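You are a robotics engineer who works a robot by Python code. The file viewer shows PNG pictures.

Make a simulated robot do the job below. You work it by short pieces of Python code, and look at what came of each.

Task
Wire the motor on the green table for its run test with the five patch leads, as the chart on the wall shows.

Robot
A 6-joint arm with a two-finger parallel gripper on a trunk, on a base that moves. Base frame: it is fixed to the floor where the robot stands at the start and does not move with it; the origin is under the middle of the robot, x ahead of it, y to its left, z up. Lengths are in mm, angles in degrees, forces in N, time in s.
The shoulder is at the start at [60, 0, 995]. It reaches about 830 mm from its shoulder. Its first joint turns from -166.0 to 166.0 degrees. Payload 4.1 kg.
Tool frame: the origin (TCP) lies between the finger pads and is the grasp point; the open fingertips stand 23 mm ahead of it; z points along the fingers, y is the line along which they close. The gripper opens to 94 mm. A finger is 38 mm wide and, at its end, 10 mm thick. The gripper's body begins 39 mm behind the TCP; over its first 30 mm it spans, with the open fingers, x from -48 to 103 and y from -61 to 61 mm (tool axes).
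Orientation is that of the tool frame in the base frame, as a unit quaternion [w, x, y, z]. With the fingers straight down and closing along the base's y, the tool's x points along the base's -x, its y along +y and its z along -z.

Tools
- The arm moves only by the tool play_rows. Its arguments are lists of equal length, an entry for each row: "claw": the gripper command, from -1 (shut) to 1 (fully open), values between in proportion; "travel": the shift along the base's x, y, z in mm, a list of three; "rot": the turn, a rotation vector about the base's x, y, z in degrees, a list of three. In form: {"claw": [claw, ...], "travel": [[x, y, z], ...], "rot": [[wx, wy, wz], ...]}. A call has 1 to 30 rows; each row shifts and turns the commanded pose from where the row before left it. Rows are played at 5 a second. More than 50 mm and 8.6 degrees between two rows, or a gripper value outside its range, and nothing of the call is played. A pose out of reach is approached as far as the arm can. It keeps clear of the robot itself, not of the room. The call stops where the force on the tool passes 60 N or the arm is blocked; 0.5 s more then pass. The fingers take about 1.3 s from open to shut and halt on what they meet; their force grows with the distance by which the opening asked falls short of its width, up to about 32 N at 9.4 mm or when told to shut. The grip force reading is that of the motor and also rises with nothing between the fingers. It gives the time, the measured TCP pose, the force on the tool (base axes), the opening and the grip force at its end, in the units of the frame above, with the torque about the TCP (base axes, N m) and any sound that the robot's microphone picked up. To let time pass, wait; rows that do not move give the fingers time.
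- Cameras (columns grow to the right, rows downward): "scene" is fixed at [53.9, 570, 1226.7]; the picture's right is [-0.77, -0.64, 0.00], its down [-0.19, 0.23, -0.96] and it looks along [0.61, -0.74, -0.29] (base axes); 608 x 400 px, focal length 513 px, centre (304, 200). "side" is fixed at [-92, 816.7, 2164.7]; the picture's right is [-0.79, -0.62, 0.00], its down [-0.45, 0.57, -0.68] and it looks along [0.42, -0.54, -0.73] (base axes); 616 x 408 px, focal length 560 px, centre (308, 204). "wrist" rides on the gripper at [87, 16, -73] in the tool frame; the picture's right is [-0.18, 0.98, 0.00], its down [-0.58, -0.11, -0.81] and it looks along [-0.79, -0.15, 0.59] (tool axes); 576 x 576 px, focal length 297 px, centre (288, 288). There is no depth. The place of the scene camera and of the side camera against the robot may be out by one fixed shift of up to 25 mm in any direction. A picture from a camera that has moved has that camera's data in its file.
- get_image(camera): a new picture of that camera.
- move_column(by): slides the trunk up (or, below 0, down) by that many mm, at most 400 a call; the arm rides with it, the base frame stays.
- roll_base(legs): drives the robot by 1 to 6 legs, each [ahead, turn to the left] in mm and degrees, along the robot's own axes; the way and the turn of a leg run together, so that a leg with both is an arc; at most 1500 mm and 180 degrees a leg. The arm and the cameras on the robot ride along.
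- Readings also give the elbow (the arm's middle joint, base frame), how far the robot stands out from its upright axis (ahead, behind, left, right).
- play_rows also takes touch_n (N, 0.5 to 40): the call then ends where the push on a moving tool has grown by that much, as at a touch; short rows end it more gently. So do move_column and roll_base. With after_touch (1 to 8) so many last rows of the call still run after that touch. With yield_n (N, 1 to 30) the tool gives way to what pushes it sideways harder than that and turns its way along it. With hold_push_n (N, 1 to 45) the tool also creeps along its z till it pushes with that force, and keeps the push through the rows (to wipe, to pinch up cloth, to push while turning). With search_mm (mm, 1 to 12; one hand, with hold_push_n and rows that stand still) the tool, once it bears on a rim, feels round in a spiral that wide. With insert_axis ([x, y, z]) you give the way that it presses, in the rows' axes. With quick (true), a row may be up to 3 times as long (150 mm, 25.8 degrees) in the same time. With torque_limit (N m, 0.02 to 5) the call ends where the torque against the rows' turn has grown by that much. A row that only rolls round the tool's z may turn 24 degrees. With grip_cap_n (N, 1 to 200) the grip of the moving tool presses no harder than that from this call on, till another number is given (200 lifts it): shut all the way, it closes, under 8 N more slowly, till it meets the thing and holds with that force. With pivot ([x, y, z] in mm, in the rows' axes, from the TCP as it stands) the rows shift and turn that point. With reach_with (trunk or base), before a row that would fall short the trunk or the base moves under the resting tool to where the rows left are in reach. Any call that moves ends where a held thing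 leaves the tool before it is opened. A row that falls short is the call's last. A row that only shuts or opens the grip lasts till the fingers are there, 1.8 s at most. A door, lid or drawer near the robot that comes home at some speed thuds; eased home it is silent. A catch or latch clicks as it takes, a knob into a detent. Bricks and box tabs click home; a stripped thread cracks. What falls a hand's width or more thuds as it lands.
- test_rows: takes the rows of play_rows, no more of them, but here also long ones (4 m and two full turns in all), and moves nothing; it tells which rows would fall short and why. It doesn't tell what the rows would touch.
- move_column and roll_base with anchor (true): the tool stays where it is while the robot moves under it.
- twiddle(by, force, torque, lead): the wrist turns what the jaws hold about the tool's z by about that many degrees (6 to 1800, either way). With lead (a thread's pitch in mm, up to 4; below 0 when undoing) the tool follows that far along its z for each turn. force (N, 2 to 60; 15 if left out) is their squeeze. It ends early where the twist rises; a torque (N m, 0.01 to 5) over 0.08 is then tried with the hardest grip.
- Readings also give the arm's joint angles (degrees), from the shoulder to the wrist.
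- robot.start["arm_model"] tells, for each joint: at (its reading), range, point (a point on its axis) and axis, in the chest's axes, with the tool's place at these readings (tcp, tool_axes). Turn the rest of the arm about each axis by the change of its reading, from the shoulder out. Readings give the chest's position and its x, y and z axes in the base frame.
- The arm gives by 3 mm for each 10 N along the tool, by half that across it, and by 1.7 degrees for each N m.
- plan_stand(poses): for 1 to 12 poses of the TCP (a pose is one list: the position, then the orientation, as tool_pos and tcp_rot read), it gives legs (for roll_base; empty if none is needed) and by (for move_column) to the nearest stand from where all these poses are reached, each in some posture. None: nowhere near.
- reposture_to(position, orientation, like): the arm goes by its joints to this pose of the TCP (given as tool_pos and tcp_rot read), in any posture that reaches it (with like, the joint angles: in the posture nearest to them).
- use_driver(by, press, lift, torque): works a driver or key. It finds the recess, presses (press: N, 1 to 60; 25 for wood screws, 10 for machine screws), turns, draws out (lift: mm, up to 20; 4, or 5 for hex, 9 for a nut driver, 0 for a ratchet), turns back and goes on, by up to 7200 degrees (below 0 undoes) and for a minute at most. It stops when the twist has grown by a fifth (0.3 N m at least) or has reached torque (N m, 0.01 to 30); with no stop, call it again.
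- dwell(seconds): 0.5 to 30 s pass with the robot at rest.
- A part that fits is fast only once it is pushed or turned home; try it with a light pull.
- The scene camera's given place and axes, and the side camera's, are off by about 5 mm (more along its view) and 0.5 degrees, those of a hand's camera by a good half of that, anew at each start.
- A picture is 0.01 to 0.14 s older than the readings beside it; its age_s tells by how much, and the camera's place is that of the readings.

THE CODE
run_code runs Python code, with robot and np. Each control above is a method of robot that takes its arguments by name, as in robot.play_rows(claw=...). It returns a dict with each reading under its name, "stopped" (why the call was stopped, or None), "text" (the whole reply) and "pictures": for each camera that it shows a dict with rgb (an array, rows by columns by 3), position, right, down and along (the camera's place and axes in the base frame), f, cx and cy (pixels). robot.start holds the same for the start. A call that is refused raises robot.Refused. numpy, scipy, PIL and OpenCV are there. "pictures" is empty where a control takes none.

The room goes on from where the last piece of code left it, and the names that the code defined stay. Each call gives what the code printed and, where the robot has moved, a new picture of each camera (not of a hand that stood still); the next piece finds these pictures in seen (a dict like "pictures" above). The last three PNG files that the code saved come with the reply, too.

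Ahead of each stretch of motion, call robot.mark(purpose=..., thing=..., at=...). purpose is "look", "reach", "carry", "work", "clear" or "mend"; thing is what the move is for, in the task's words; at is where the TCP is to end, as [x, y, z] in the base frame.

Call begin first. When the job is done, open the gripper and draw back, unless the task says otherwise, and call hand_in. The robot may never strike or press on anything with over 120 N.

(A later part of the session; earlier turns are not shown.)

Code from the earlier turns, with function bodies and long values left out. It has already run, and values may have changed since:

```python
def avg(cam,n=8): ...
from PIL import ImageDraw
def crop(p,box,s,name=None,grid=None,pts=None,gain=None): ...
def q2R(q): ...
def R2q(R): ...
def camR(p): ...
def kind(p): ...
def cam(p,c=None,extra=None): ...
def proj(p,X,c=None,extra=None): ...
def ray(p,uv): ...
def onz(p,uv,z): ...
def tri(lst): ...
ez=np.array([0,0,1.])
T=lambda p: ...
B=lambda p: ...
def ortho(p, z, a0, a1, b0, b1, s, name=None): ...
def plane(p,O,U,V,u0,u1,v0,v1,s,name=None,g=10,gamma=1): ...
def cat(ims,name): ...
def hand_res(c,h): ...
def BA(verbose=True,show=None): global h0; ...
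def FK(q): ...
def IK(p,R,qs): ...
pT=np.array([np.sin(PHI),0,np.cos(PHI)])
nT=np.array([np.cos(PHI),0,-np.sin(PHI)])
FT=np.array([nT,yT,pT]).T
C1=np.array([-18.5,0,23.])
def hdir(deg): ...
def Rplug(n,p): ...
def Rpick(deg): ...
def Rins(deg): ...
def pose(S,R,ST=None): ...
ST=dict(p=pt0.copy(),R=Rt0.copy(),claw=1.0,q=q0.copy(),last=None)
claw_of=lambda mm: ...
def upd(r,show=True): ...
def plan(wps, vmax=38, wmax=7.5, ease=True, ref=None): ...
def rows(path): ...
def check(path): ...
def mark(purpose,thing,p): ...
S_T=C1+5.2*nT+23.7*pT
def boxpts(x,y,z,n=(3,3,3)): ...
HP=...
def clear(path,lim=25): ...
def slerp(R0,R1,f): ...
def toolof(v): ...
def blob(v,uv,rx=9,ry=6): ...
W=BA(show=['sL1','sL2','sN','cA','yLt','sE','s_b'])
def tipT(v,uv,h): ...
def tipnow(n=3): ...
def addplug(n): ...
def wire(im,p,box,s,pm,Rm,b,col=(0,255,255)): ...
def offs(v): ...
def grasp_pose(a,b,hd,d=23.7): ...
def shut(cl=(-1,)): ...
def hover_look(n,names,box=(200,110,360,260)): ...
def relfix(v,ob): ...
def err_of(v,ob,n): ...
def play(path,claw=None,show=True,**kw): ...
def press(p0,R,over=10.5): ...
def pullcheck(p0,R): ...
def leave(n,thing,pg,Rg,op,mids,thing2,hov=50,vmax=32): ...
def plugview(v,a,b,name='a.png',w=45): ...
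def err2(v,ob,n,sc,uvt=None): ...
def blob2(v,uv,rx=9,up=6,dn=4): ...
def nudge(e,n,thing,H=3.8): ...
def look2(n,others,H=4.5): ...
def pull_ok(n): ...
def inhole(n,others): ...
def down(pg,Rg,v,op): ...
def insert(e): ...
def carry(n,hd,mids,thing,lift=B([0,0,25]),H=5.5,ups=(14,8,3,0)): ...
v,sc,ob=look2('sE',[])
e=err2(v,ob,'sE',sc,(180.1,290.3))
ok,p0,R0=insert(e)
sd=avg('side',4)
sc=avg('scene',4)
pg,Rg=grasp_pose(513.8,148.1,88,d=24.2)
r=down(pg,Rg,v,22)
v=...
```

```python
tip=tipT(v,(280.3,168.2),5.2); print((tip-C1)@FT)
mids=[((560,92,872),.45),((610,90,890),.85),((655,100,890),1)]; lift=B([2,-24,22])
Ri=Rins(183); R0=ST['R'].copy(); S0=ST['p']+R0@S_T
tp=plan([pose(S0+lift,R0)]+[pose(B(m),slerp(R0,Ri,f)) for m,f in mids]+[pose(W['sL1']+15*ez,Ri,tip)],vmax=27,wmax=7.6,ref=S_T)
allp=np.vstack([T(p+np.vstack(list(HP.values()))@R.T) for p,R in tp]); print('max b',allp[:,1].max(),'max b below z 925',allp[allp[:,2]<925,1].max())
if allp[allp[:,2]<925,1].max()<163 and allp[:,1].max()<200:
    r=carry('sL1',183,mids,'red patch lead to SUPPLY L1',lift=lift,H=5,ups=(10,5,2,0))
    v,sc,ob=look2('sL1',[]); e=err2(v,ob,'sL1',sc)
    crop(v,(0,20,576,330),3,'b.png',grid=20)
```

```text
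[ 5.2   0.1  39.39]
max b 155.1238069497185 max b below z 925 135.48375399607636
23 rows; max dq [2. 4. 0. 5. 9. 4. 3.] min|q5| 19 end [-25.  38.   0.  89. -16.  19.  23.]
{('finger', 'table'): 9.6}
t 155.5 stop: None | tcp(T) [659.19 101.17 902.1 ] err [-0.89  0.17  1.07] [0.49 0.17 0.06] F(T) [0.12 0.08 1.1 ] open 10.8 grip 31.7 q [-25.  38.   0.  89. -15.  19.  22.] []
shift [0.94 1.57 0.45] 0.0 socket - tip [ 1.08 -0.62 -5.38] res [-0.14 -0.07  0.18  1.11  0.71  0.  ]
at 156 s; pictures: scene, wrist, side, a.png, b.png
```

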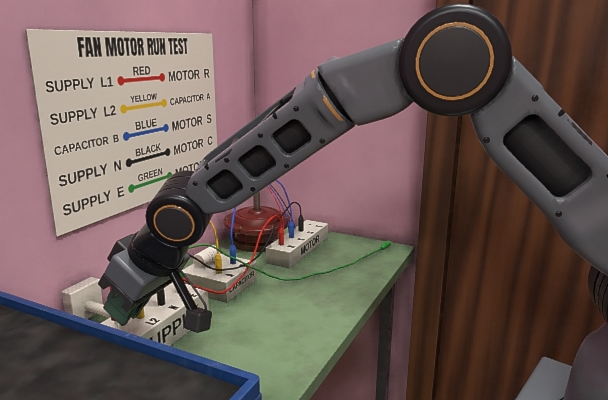

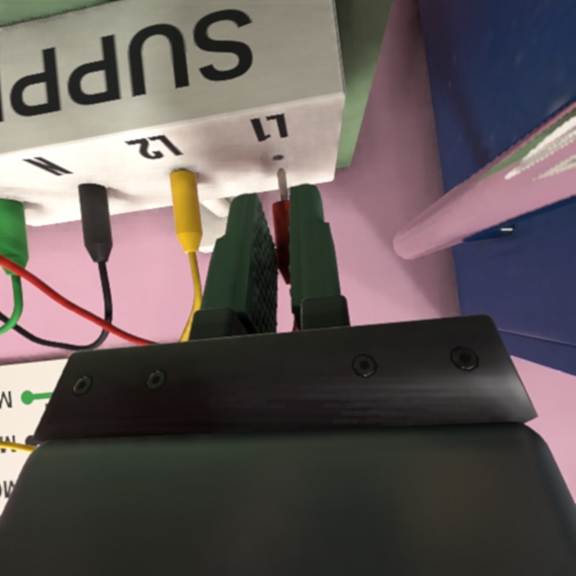

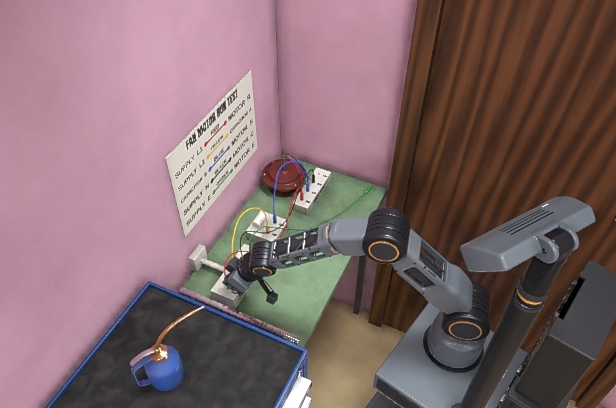

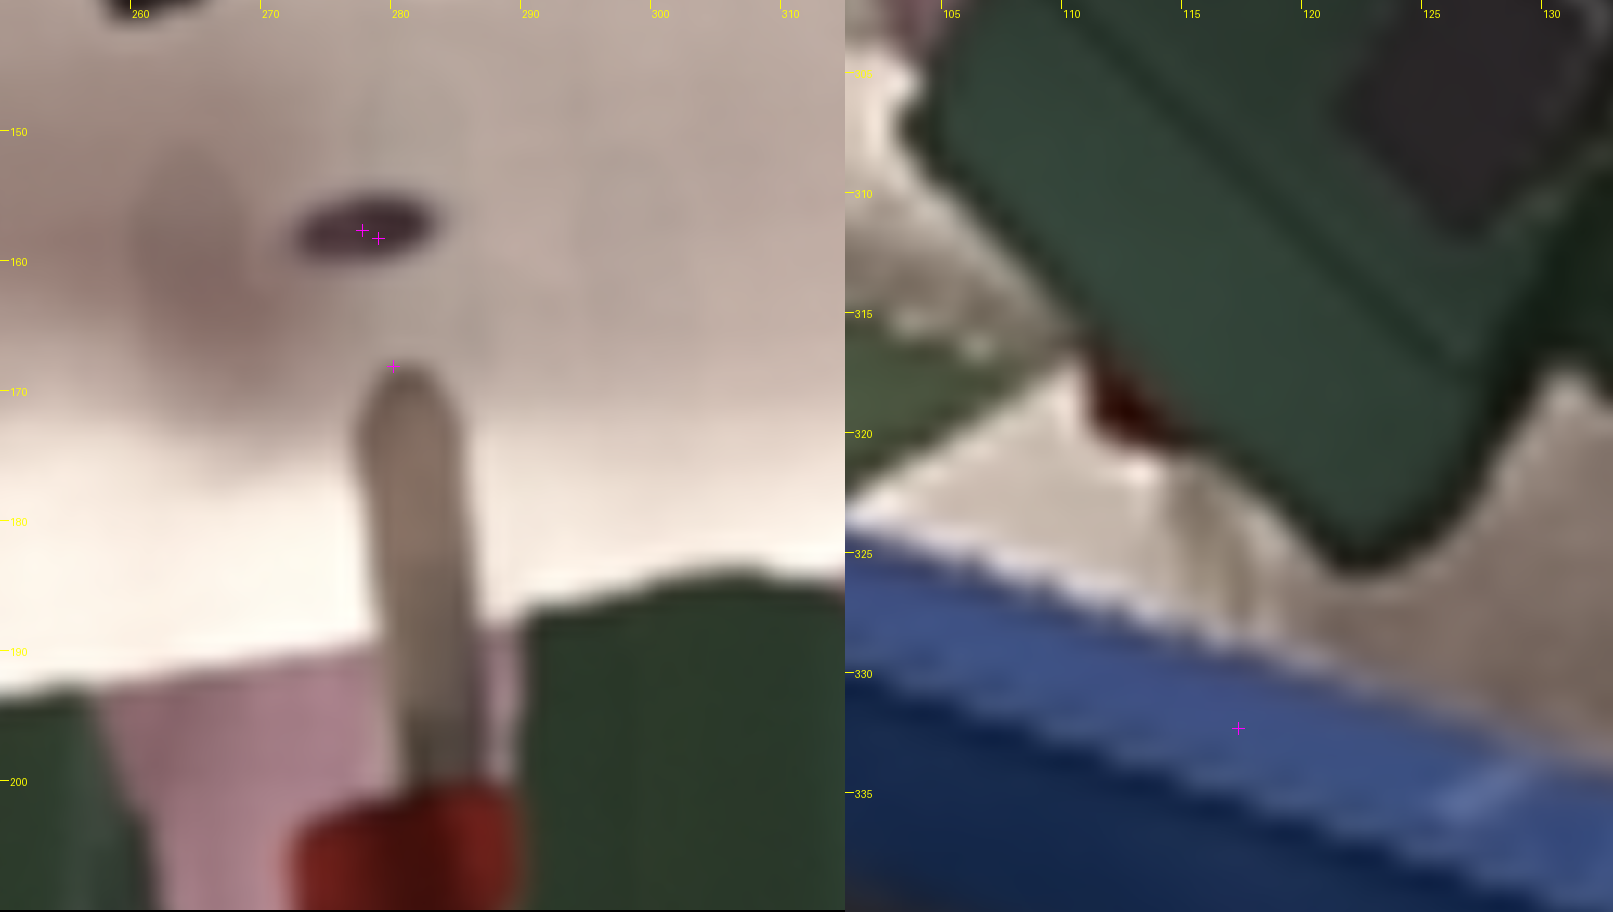

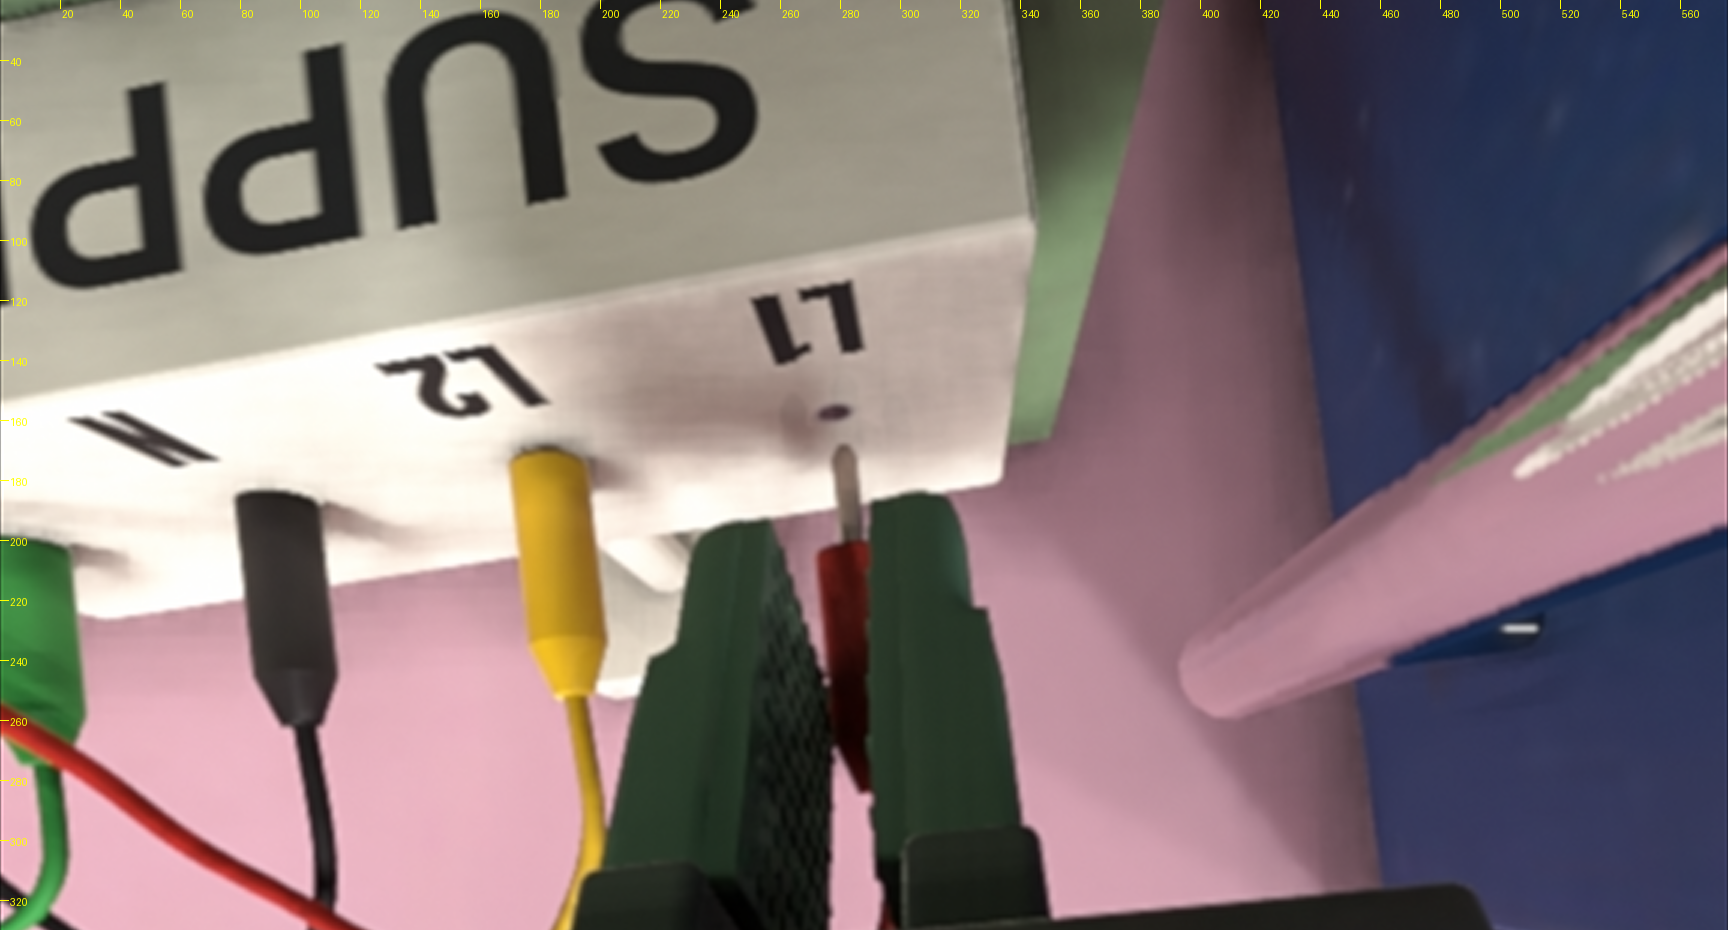

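```python
tip=tipT(v,(281.2,167.9),5.2)
e=err2(v,ob,'sL1',sc,(116.7,329.3))
pm,Rm=toolof(v); d=e+(pm+Rm@tip)-W['sL1']
def rings(v,n,d,box,s=10):
    im=crop(v,box,s,grid=10); dr=ImageDraw.Draw(im); an=np.linspace(0,2*np.pi,40)
    for z,rad in((0,6),(29.5,6),(38,3)):
        uv=(proj(v,W[n]+d+np.c_[rad*np.cos(an),rad*np.sin(an),np.full(40,z)])-np.array(box[:2]))*s
        for x,y in uv: dr.ellipse([x-1,y-1,x+1,y+1],fill=(0,255,255))
    return im
cat([rings(v,'sN',d,(65,170,125,275)),rings(v,'sL2',d,(155,158,215,263))],'a.png')
```

```text
shift [0.61 1.59 0.6 ] 0.1715862344846969 socket - tip [ 0.61 -1.   -5.1 ] res [-0.21 -0.15 -0.18  1.05  0.88  0.29  0.31  0.4 ]
at 156 s; pictures: a.png
```

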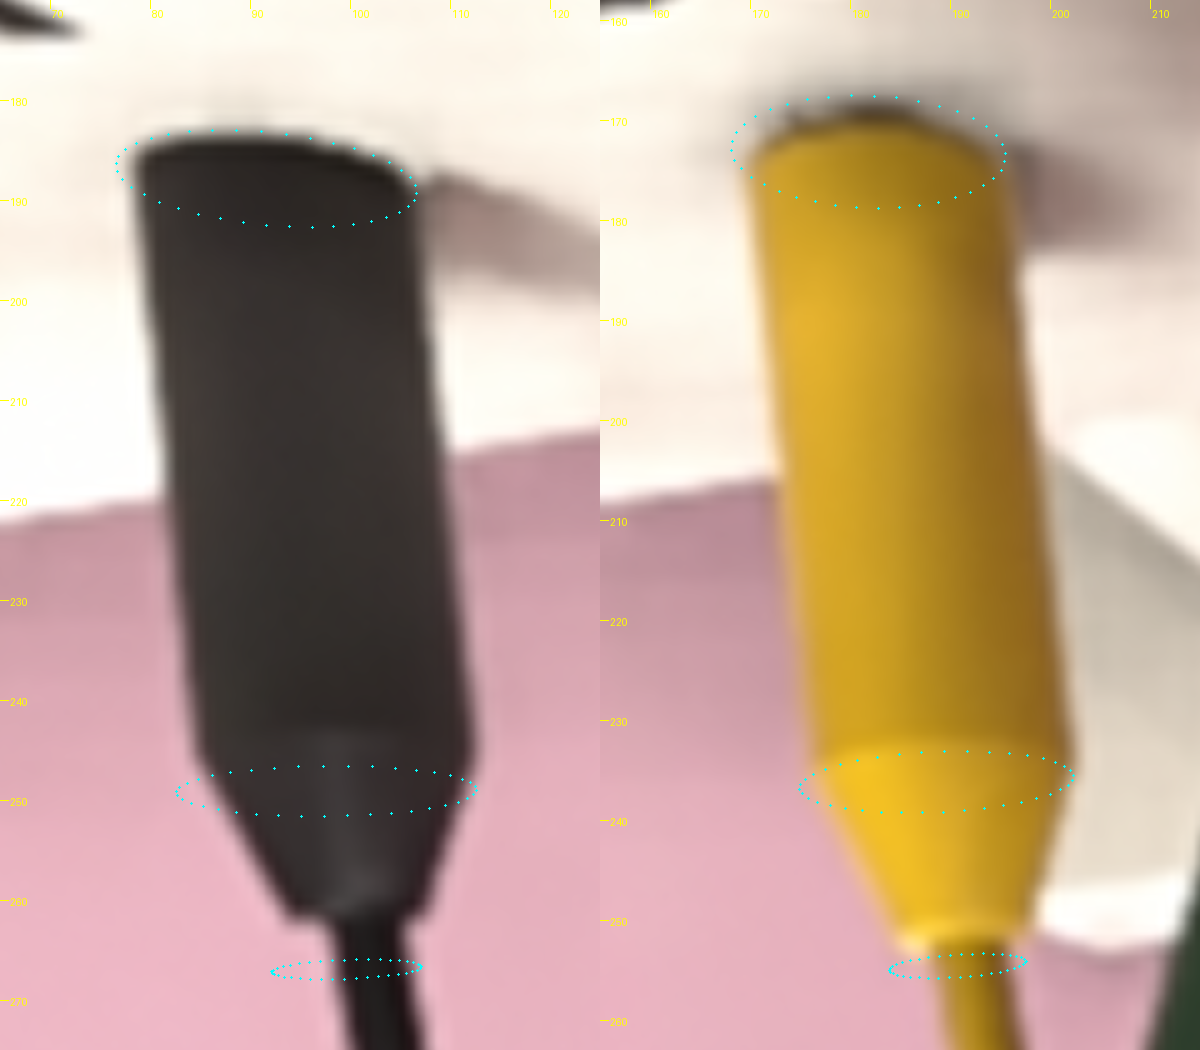

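```python
vL1=v
def pullcheck(p0,R):
    pn=p0-15*ez
    r=play([(pn-5*ez,R),(pn-1.5*ez,R),(pn+0.2*ez,R)],-1)
    if r['wrist_force'][2]>-2: r=play([(pn+1.2*ez,R)],-1)
    v=avg('wrist',2); pm,Rm=toolof(v); print('pull',r['wrist_force'][2],'tip z',(pm+Rm@tip)[2],(ST['mp']+ST['mR']@tip)[2])
    return crop(v,(250,160,315,230),10,'b.png',grid=10)
mark('work','red patch lead into SUPPLY L1',ST['p']+e-15*ez)
ok,p0,R0=insert(e)
if ok: print(pull_ok('sL1'))
else:
    v=avg('wrist',4); crop(v,(255,150,305,210),16,'a.png',grid=10)
v=avg('wrist',5); crop(v,(0,170,320,330),5,'c.png',grid=20)
```

```text
t 156.9 stop: None | tcp(T) [660.52 100.25 891.  ] err [0.28 0.28 3.07] [ 0.39 -0.1   0.14] F(T) [-1.04 -2.74  3.5 ] open 10.8 grip 32.0 q [-25.  39.   0.  89. -16.  18.  23.] []
t 158.4 stop: None | tcp(T) [659.49  99.77 880.5 ] err [ 0.24 -0.15 10.57] [ 0.86 -1.38  0.35] F(T) [-0.57 -2.02 18.1 ] open 10.8 grip 31.9 q [-25.  40.   0.  90. -20.  15.  27.] [('heard', 'snap')]
snap True tip z 833.2592230364079 833.4699786237254
t 159.1 stop: None | tcp(T) [661.07 100.43 880.7 ] err [ 0.83  0.46 -0.43] [ 0.39 -0.1   0.14] F(T) [ 0.71 -1.39 -1.5 ] open 10.8 grip 31.7 q [-25.  40.   0.  90. -17.  16.  24.] []
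t 159.4 stop: None | tcp(T) [661.17 100.41 880.8 ] err [ 0.93  0.44 -1.33] [ 0.29  0.04 -0.02] F(T) [-0.18 -0.78 -1.3 ] open 10.8 grip 32.3 q [-25.  40.   0.  89. -17.  17.  24.] []
pull -1.3 tip z 833.8982756938308 833.1350837110544
True
at 159 s; pictures: scene, wrist, side, b.png, c.png
```

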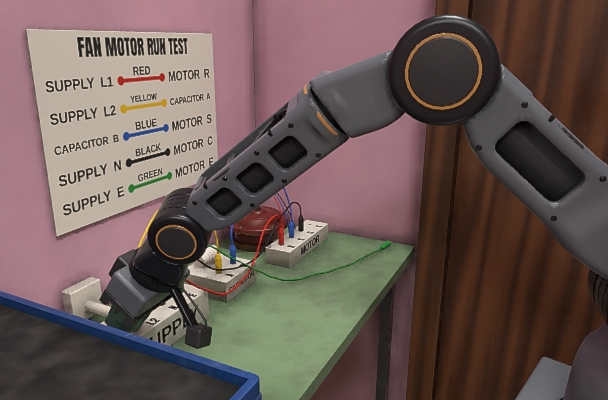

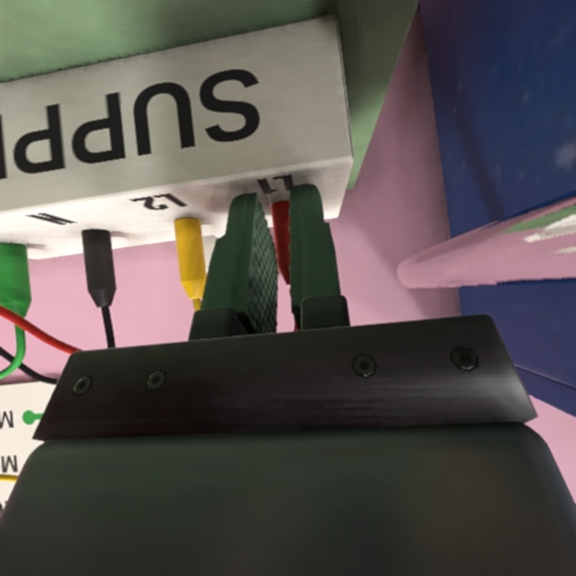

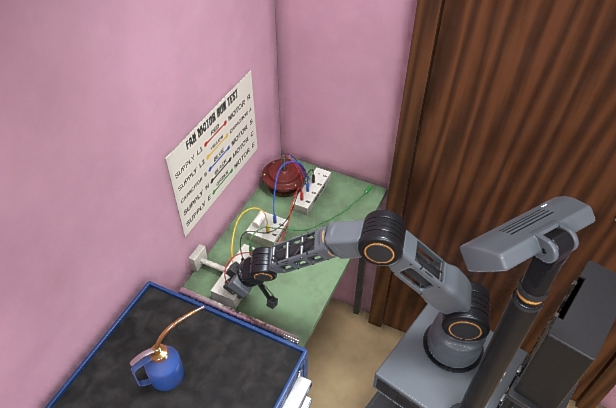

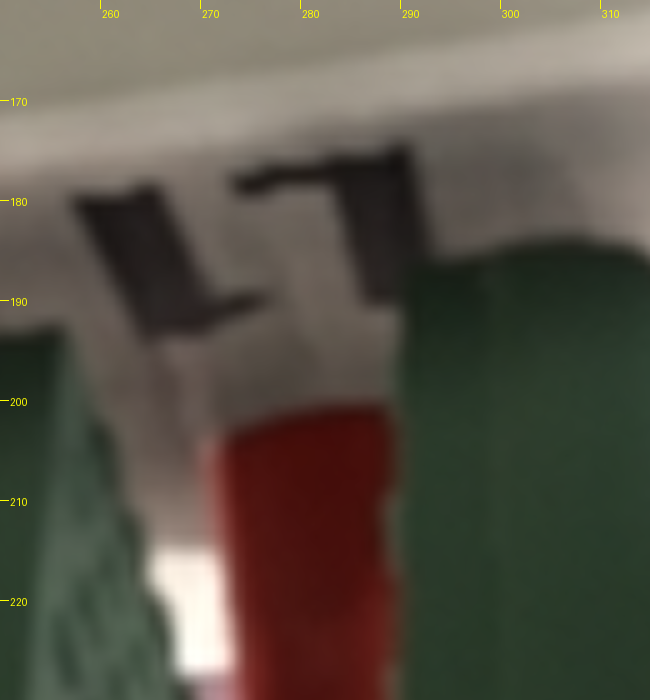

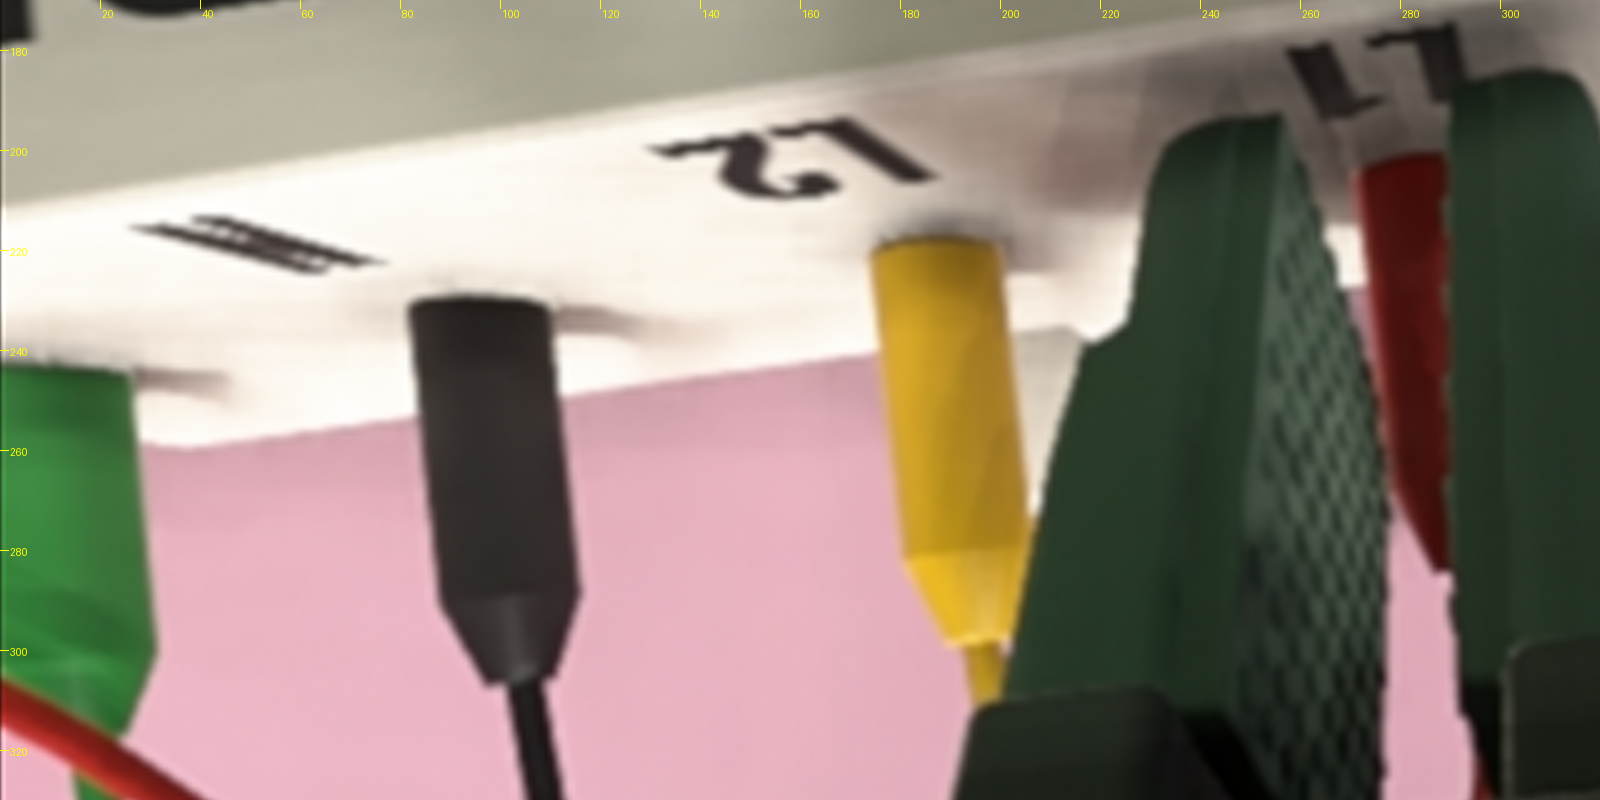

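```python
addplug('sL1'); R=ST['R'].copy(); l=R@nT; pn=ST['p'].copy()
p2=pn+(W['sL2']-W['sL1'])+0.6*ez
mark('clear','red patch lead, second plug',pn+24*l+6*ez)
play([(pn,R)],claw_of(26))
path=plan([(pn+22*l+6*ez,R),((pn+p2)/2+28*l+7*ez,R),(p2+22*l+6*ez,R),(p2,R)],vmax=16); clear(path,10)
mark('mend','yellow patch lead in SUPPLY L2',p2)
r=play(path,claw_of(26))
v=avg('wrist',5); pm,Rm=toolof(v)
crop(v,(0,130,480,340),3,'a.png',grid=20,pts=[proj(v,pm+Rm@(S_T+k*pT)) for k in(0,-29.5)])
```

```text
t 160.2 stop: None | tcp(T) [660.69 100.1  882.6 ] err [0.45 0.14 0.47] [0.36 0.12 0.5 ] F(T) [-0.12 -0.08  0.2 ] open 25.5 grip 0.0 q [-25.  40.   0.  89. -16.  17.  23.] []
{('finger', 'supply'): 5.0, ('finger', 'plug_sL1'): 0.0, ('finger', 'plug_sL2'): 0.0}
t 162.1 stop: None | tcp(T) [659.99  54.92 883.3 ] err [-0.33 -0.02  0.54] [0.35 0.23 0.51] F(T) [-0.16 -0.27 -0.3 ] open 25.5 grip 0.2 q [-20.  38.   0.  92.  -6.  15.   9.] []
at 162 s; pictures: scene, wrist, side, a.png
```

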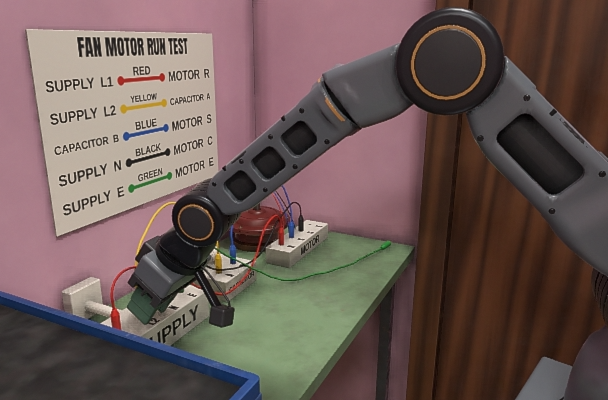

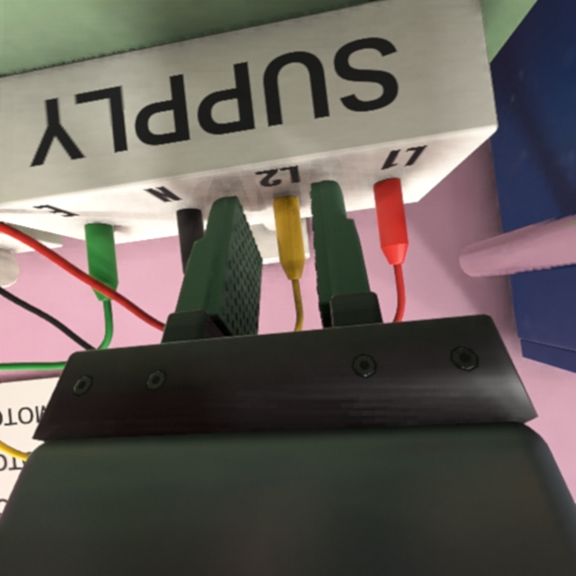

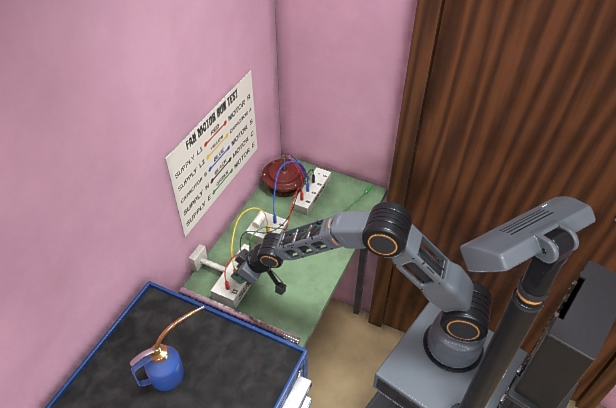

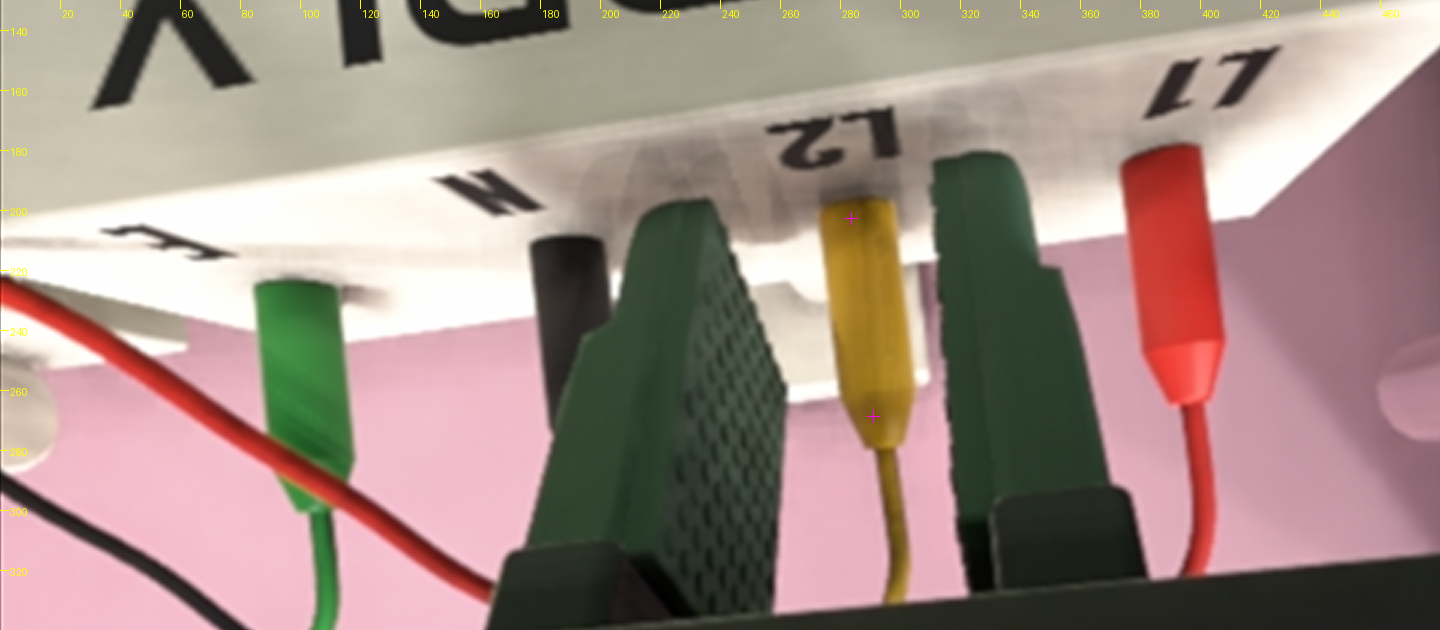

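```python
p2=ST['p']+1.1*R[:,1]-1.8*ez
r=play([(p2,R)],claw_of(26)); r=play([(p2,R)],-1)
va=avg('wrist',3)
r=play([(p2-k*ez+s*l,R) for k,s in((3,.3),(6.5,.7),(9.5,1),(11,1))],-1)
vb=avg('wrist',3)
r=play([(p2-k*ez+s*l,R) for k,s in((6,.5),(2.5,0))],-1)
vc=avg('wrist',3)
cat([crop(x,(250,160,315,230),8,grid=10) for x in(va,vb,vc)],'a.png')
```

```text
t 162.8 stop: None | tcp(T) [659.21  55.1  881.8 ] err [-1.05 -0.94  0.84] [0.35 0.23 0.51] F(T) [-0.61  0.04 -0.3 ] open 25.5 grip 0.2 q [-20.  39.   0.  91.  -7.  15.  10.] []
t 163.7 stop: None | tcp(T) [659.33  55.18 881.7 ] err [-0.93 -0.87  0.74] [0.36 0.12 0.5 ] F(T) [ 0.7  -0.06 -0.2 ] open 10.7 grip 31.7 q [-20.  39.   0.  91.  -7.  15.  10.] []
t 164.7 stop: None | tcp(T) [660.27  55.68 880.2 ] err [ 1.   -0.31 10.24] [ 0.54 -0.92  0.38] F(T) [-2.73 -2.97 16.6 ] open 10.7 grip 31.9 q [-20.  39.   0.  92.  -9.  13.  12.] []
t 165.4 stop: None | tcp(T) [660.16  55.19 881.7 ] err [-0.11 -0.85  3.24] [ 0.32 -0.11  0.35] F(T) [-2.54 -1.68  3.7 ] open 10.7 grip 31.9 q [-20.  39.   0.  92.  -8.  15.  10.] []
at 165 s; pictures: scene, wrist, side, a.png
```

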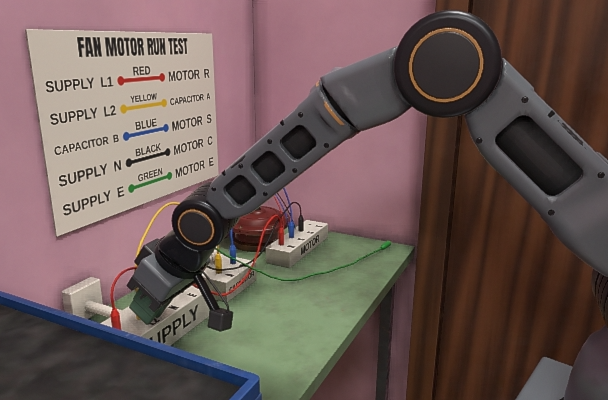

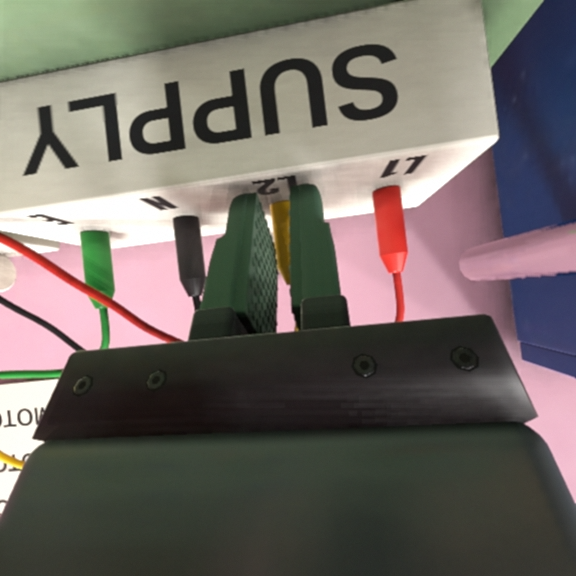

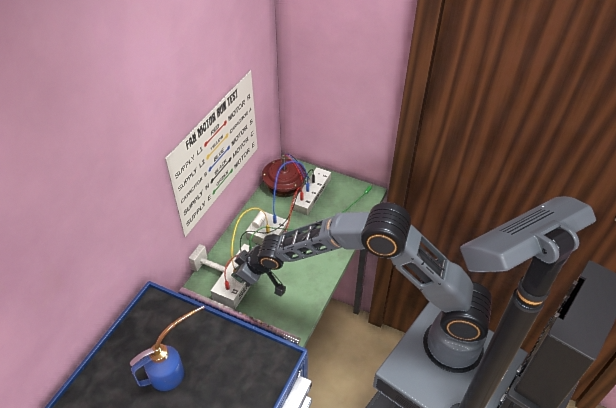

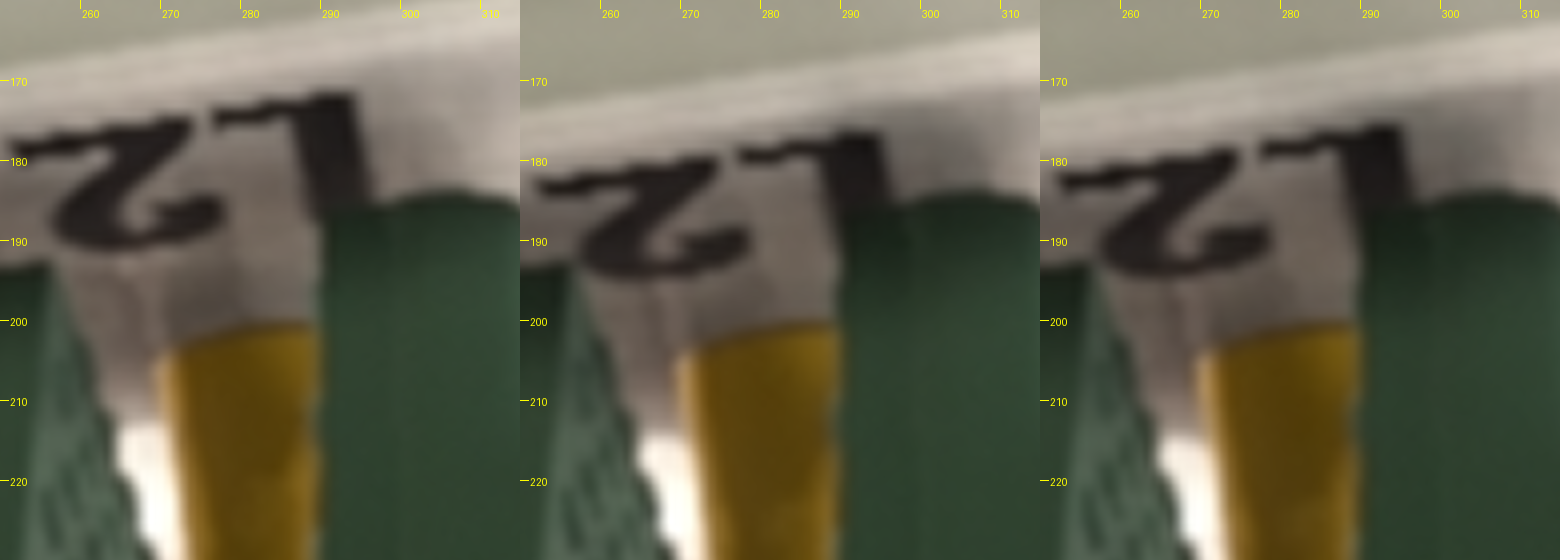

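```python
v=avg('wrist',6)
def edge_v(v,u,v0,w=5,half=1):
    a=np.asarray(v['rgb']).astype(float)[:,int(u)-half:int(u)+half+1].mean(1)
    i0=int(v0); seg=a[i0-w:i0+w+1]; g=np.linalg.norm(np.diff(seg,axis=0),axis=1); k=g.argmax(); lo,hi=max(k-1,0),min(k+2,len(g))
    return i0-w+1+(g[lo:hi]*np.arange(lo,hi)).sum()/g[lo:hi].sum()
def gaps(v,names):
    out={}
    t=cam(v)[0]
    for n in names:
        f=t-W[n]; f[2]=0; f/=np.linalg.norm(f); P=W[n]+5.8*f; uv=proj(v,P); sc_=proj(v,P+ez)[1]-uv[1]
        out[n]=round(float((edge_v(v,uv[0],uv[1]+1,6)-uv[1])/sc_),2)
    return out
print(gaps(v,['sL1','sL2','sN','sE']))
crop(v,(60,170,430,260),4,'a.png')
```

```text
{'sL1': 1.02, 'sL2': 0.47, 'sN': 1.04, 'sE': 1.45}
at 165 s; pictures: a.png
```

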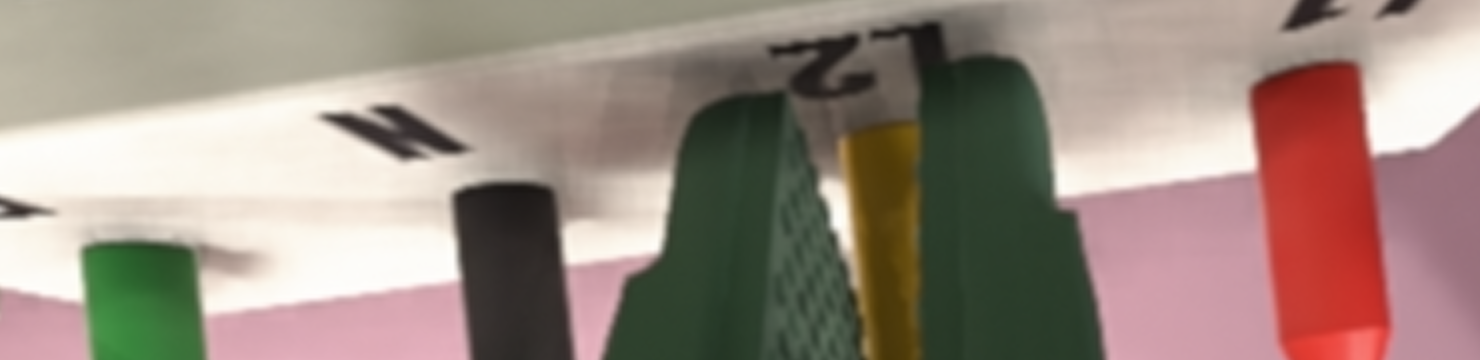

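```python
pg,Rg=grasp_pose(478,-494,-96)
ST['p']=ST['p']  # book-keeping unchanged
v=leave('sL2','yellow patch lead in SUPPLY L2',pg,Rg,24,[((555,-10,945),.1),((495,-300,925),.8)],'green patch lead, second plug',hov=42,vmax=38)
plugview(v,482,-480); print(T(offs(v)))
```

```text
21 rows; max dq [3. 7. 0. 6. 7. 5. 9.] min|q5| 15 end [ 22.  49.   0.  83. -78.  47. -62.]
{('finger', 'plug_sL2'): 4.3}
t 166.5 stop: None | tcp(T) [660.18  55.29 881.8 ] err [-0.09 -0.76  3.34] [ 0.34 -0.25  0.36] F(T) [-0.79 -0.33 -0.3 ] open 25.9 grip 0.1 q [-20.  39.   0.  92.  -8.  15.  11.] []
t 171.2 stop: None | tcp(T) [ 482.47 -463.85  872.8 ] err [ 1.13 -1.6   2.85] [ 0.14  0.37 -0.59] F(T) [-0.65 -0.16 -0.1 ] open 23.8 grip 0.1 q [ 22.  49.   0.  82. -76.  48. -63.] []
[ 0.32 -1.95  1.51]
at 171 s; pictures: scene, wrist, side, a.png
```

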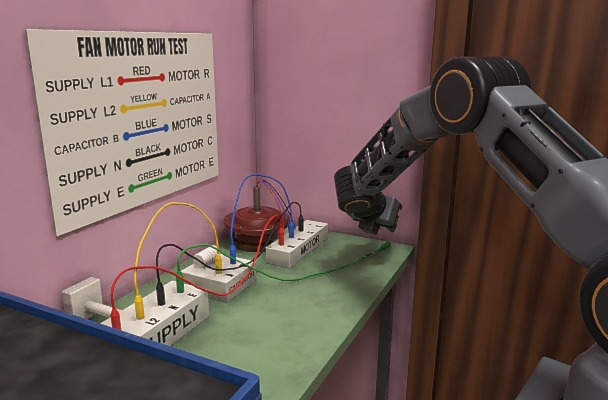

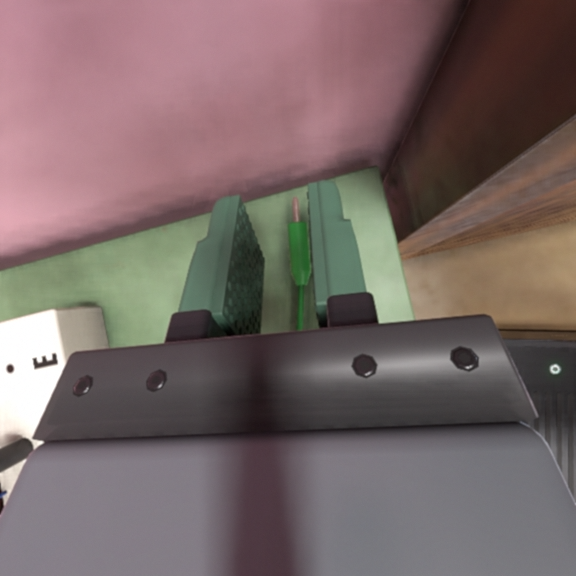

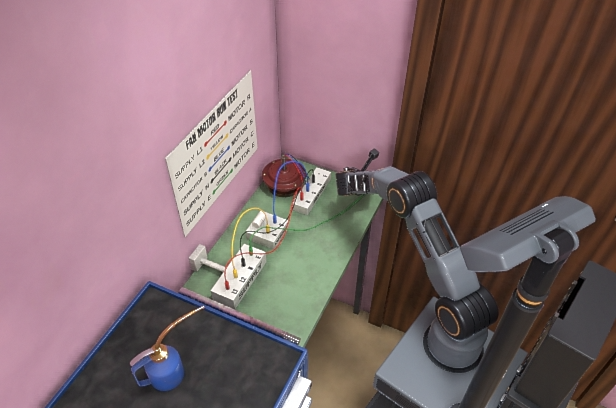

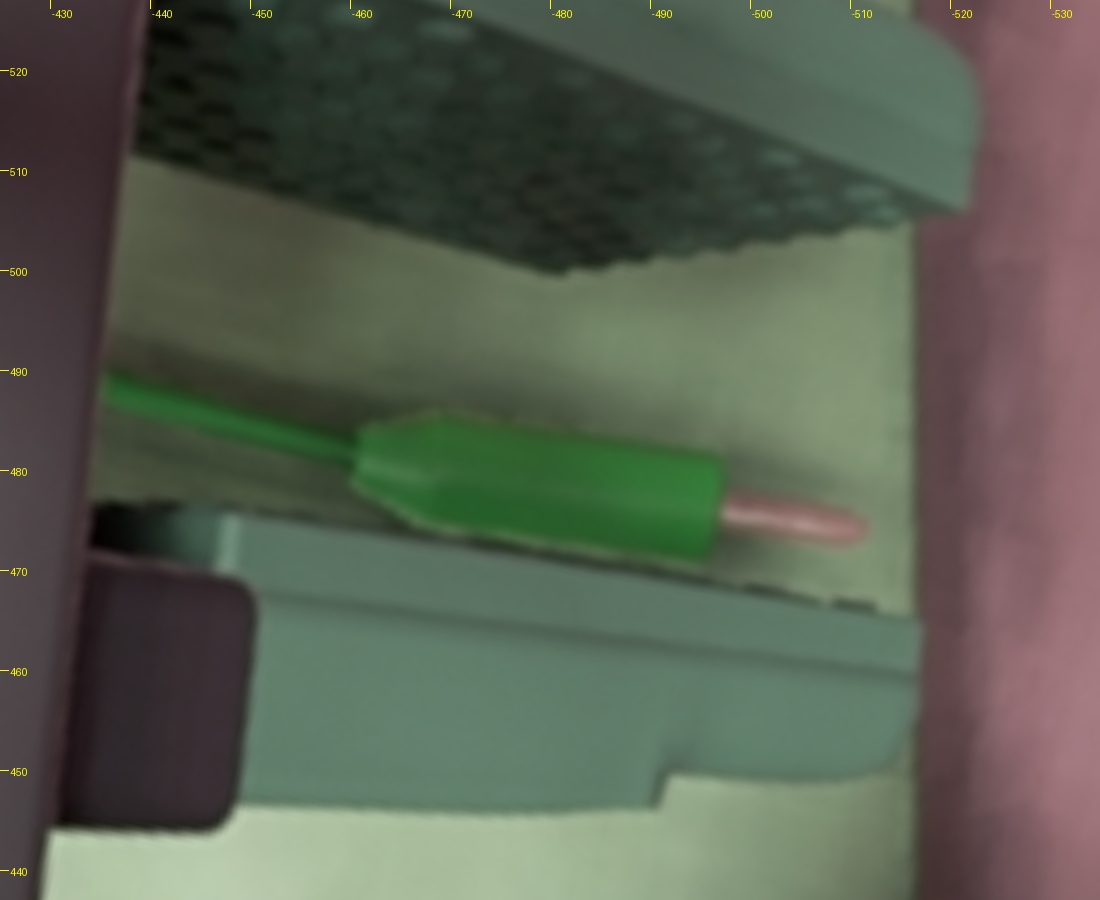

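```python
pg,Rg=grasp_pose(476.8,-496.6,-98,d=24.0)
mark('reach','green patch lead, second plug',pg)
r=down(pg,Rg,v,22)
if not r['stopped'] and r['wrist_force'][2]<7 and (ST['mp']+ST['mR']@C1)[2]<802.3: v=shut()
```

```text
{('finger', 'table'): 0.0}
t 172.6 stop: None | tcp(T) [ 482.77 -464.32  829.2 ] err [ 1.08 -1.48  2.39] [-0.    0.48 -0.11] F(T) [-0.57  0.64  0.7 ] open 21.7 grip 0.0 q [ 22.  55.   0.  80. -78.  49. -58.] []
C1 [ 480.56 -471.77  799.01] [ 481.38 -472.42  800.85]
t 173.3 stop: None | tcp(T) [ 482.87 -462.09  828.  ] err [1.18 0.75 0.89] [ 0.11  0.37 -0.15] F(T) [-0.01 -0.92  2.7 ] open 10.5 grip 31.7 q [ 22.  55.   0.  80. -78.  49. -58.] []
C1 [ 480.11 -470.04  798.78] [ 481.53 -470.14  799.63]
at 173 s; pictures: scene, wrist, side, c.png, a.png
```

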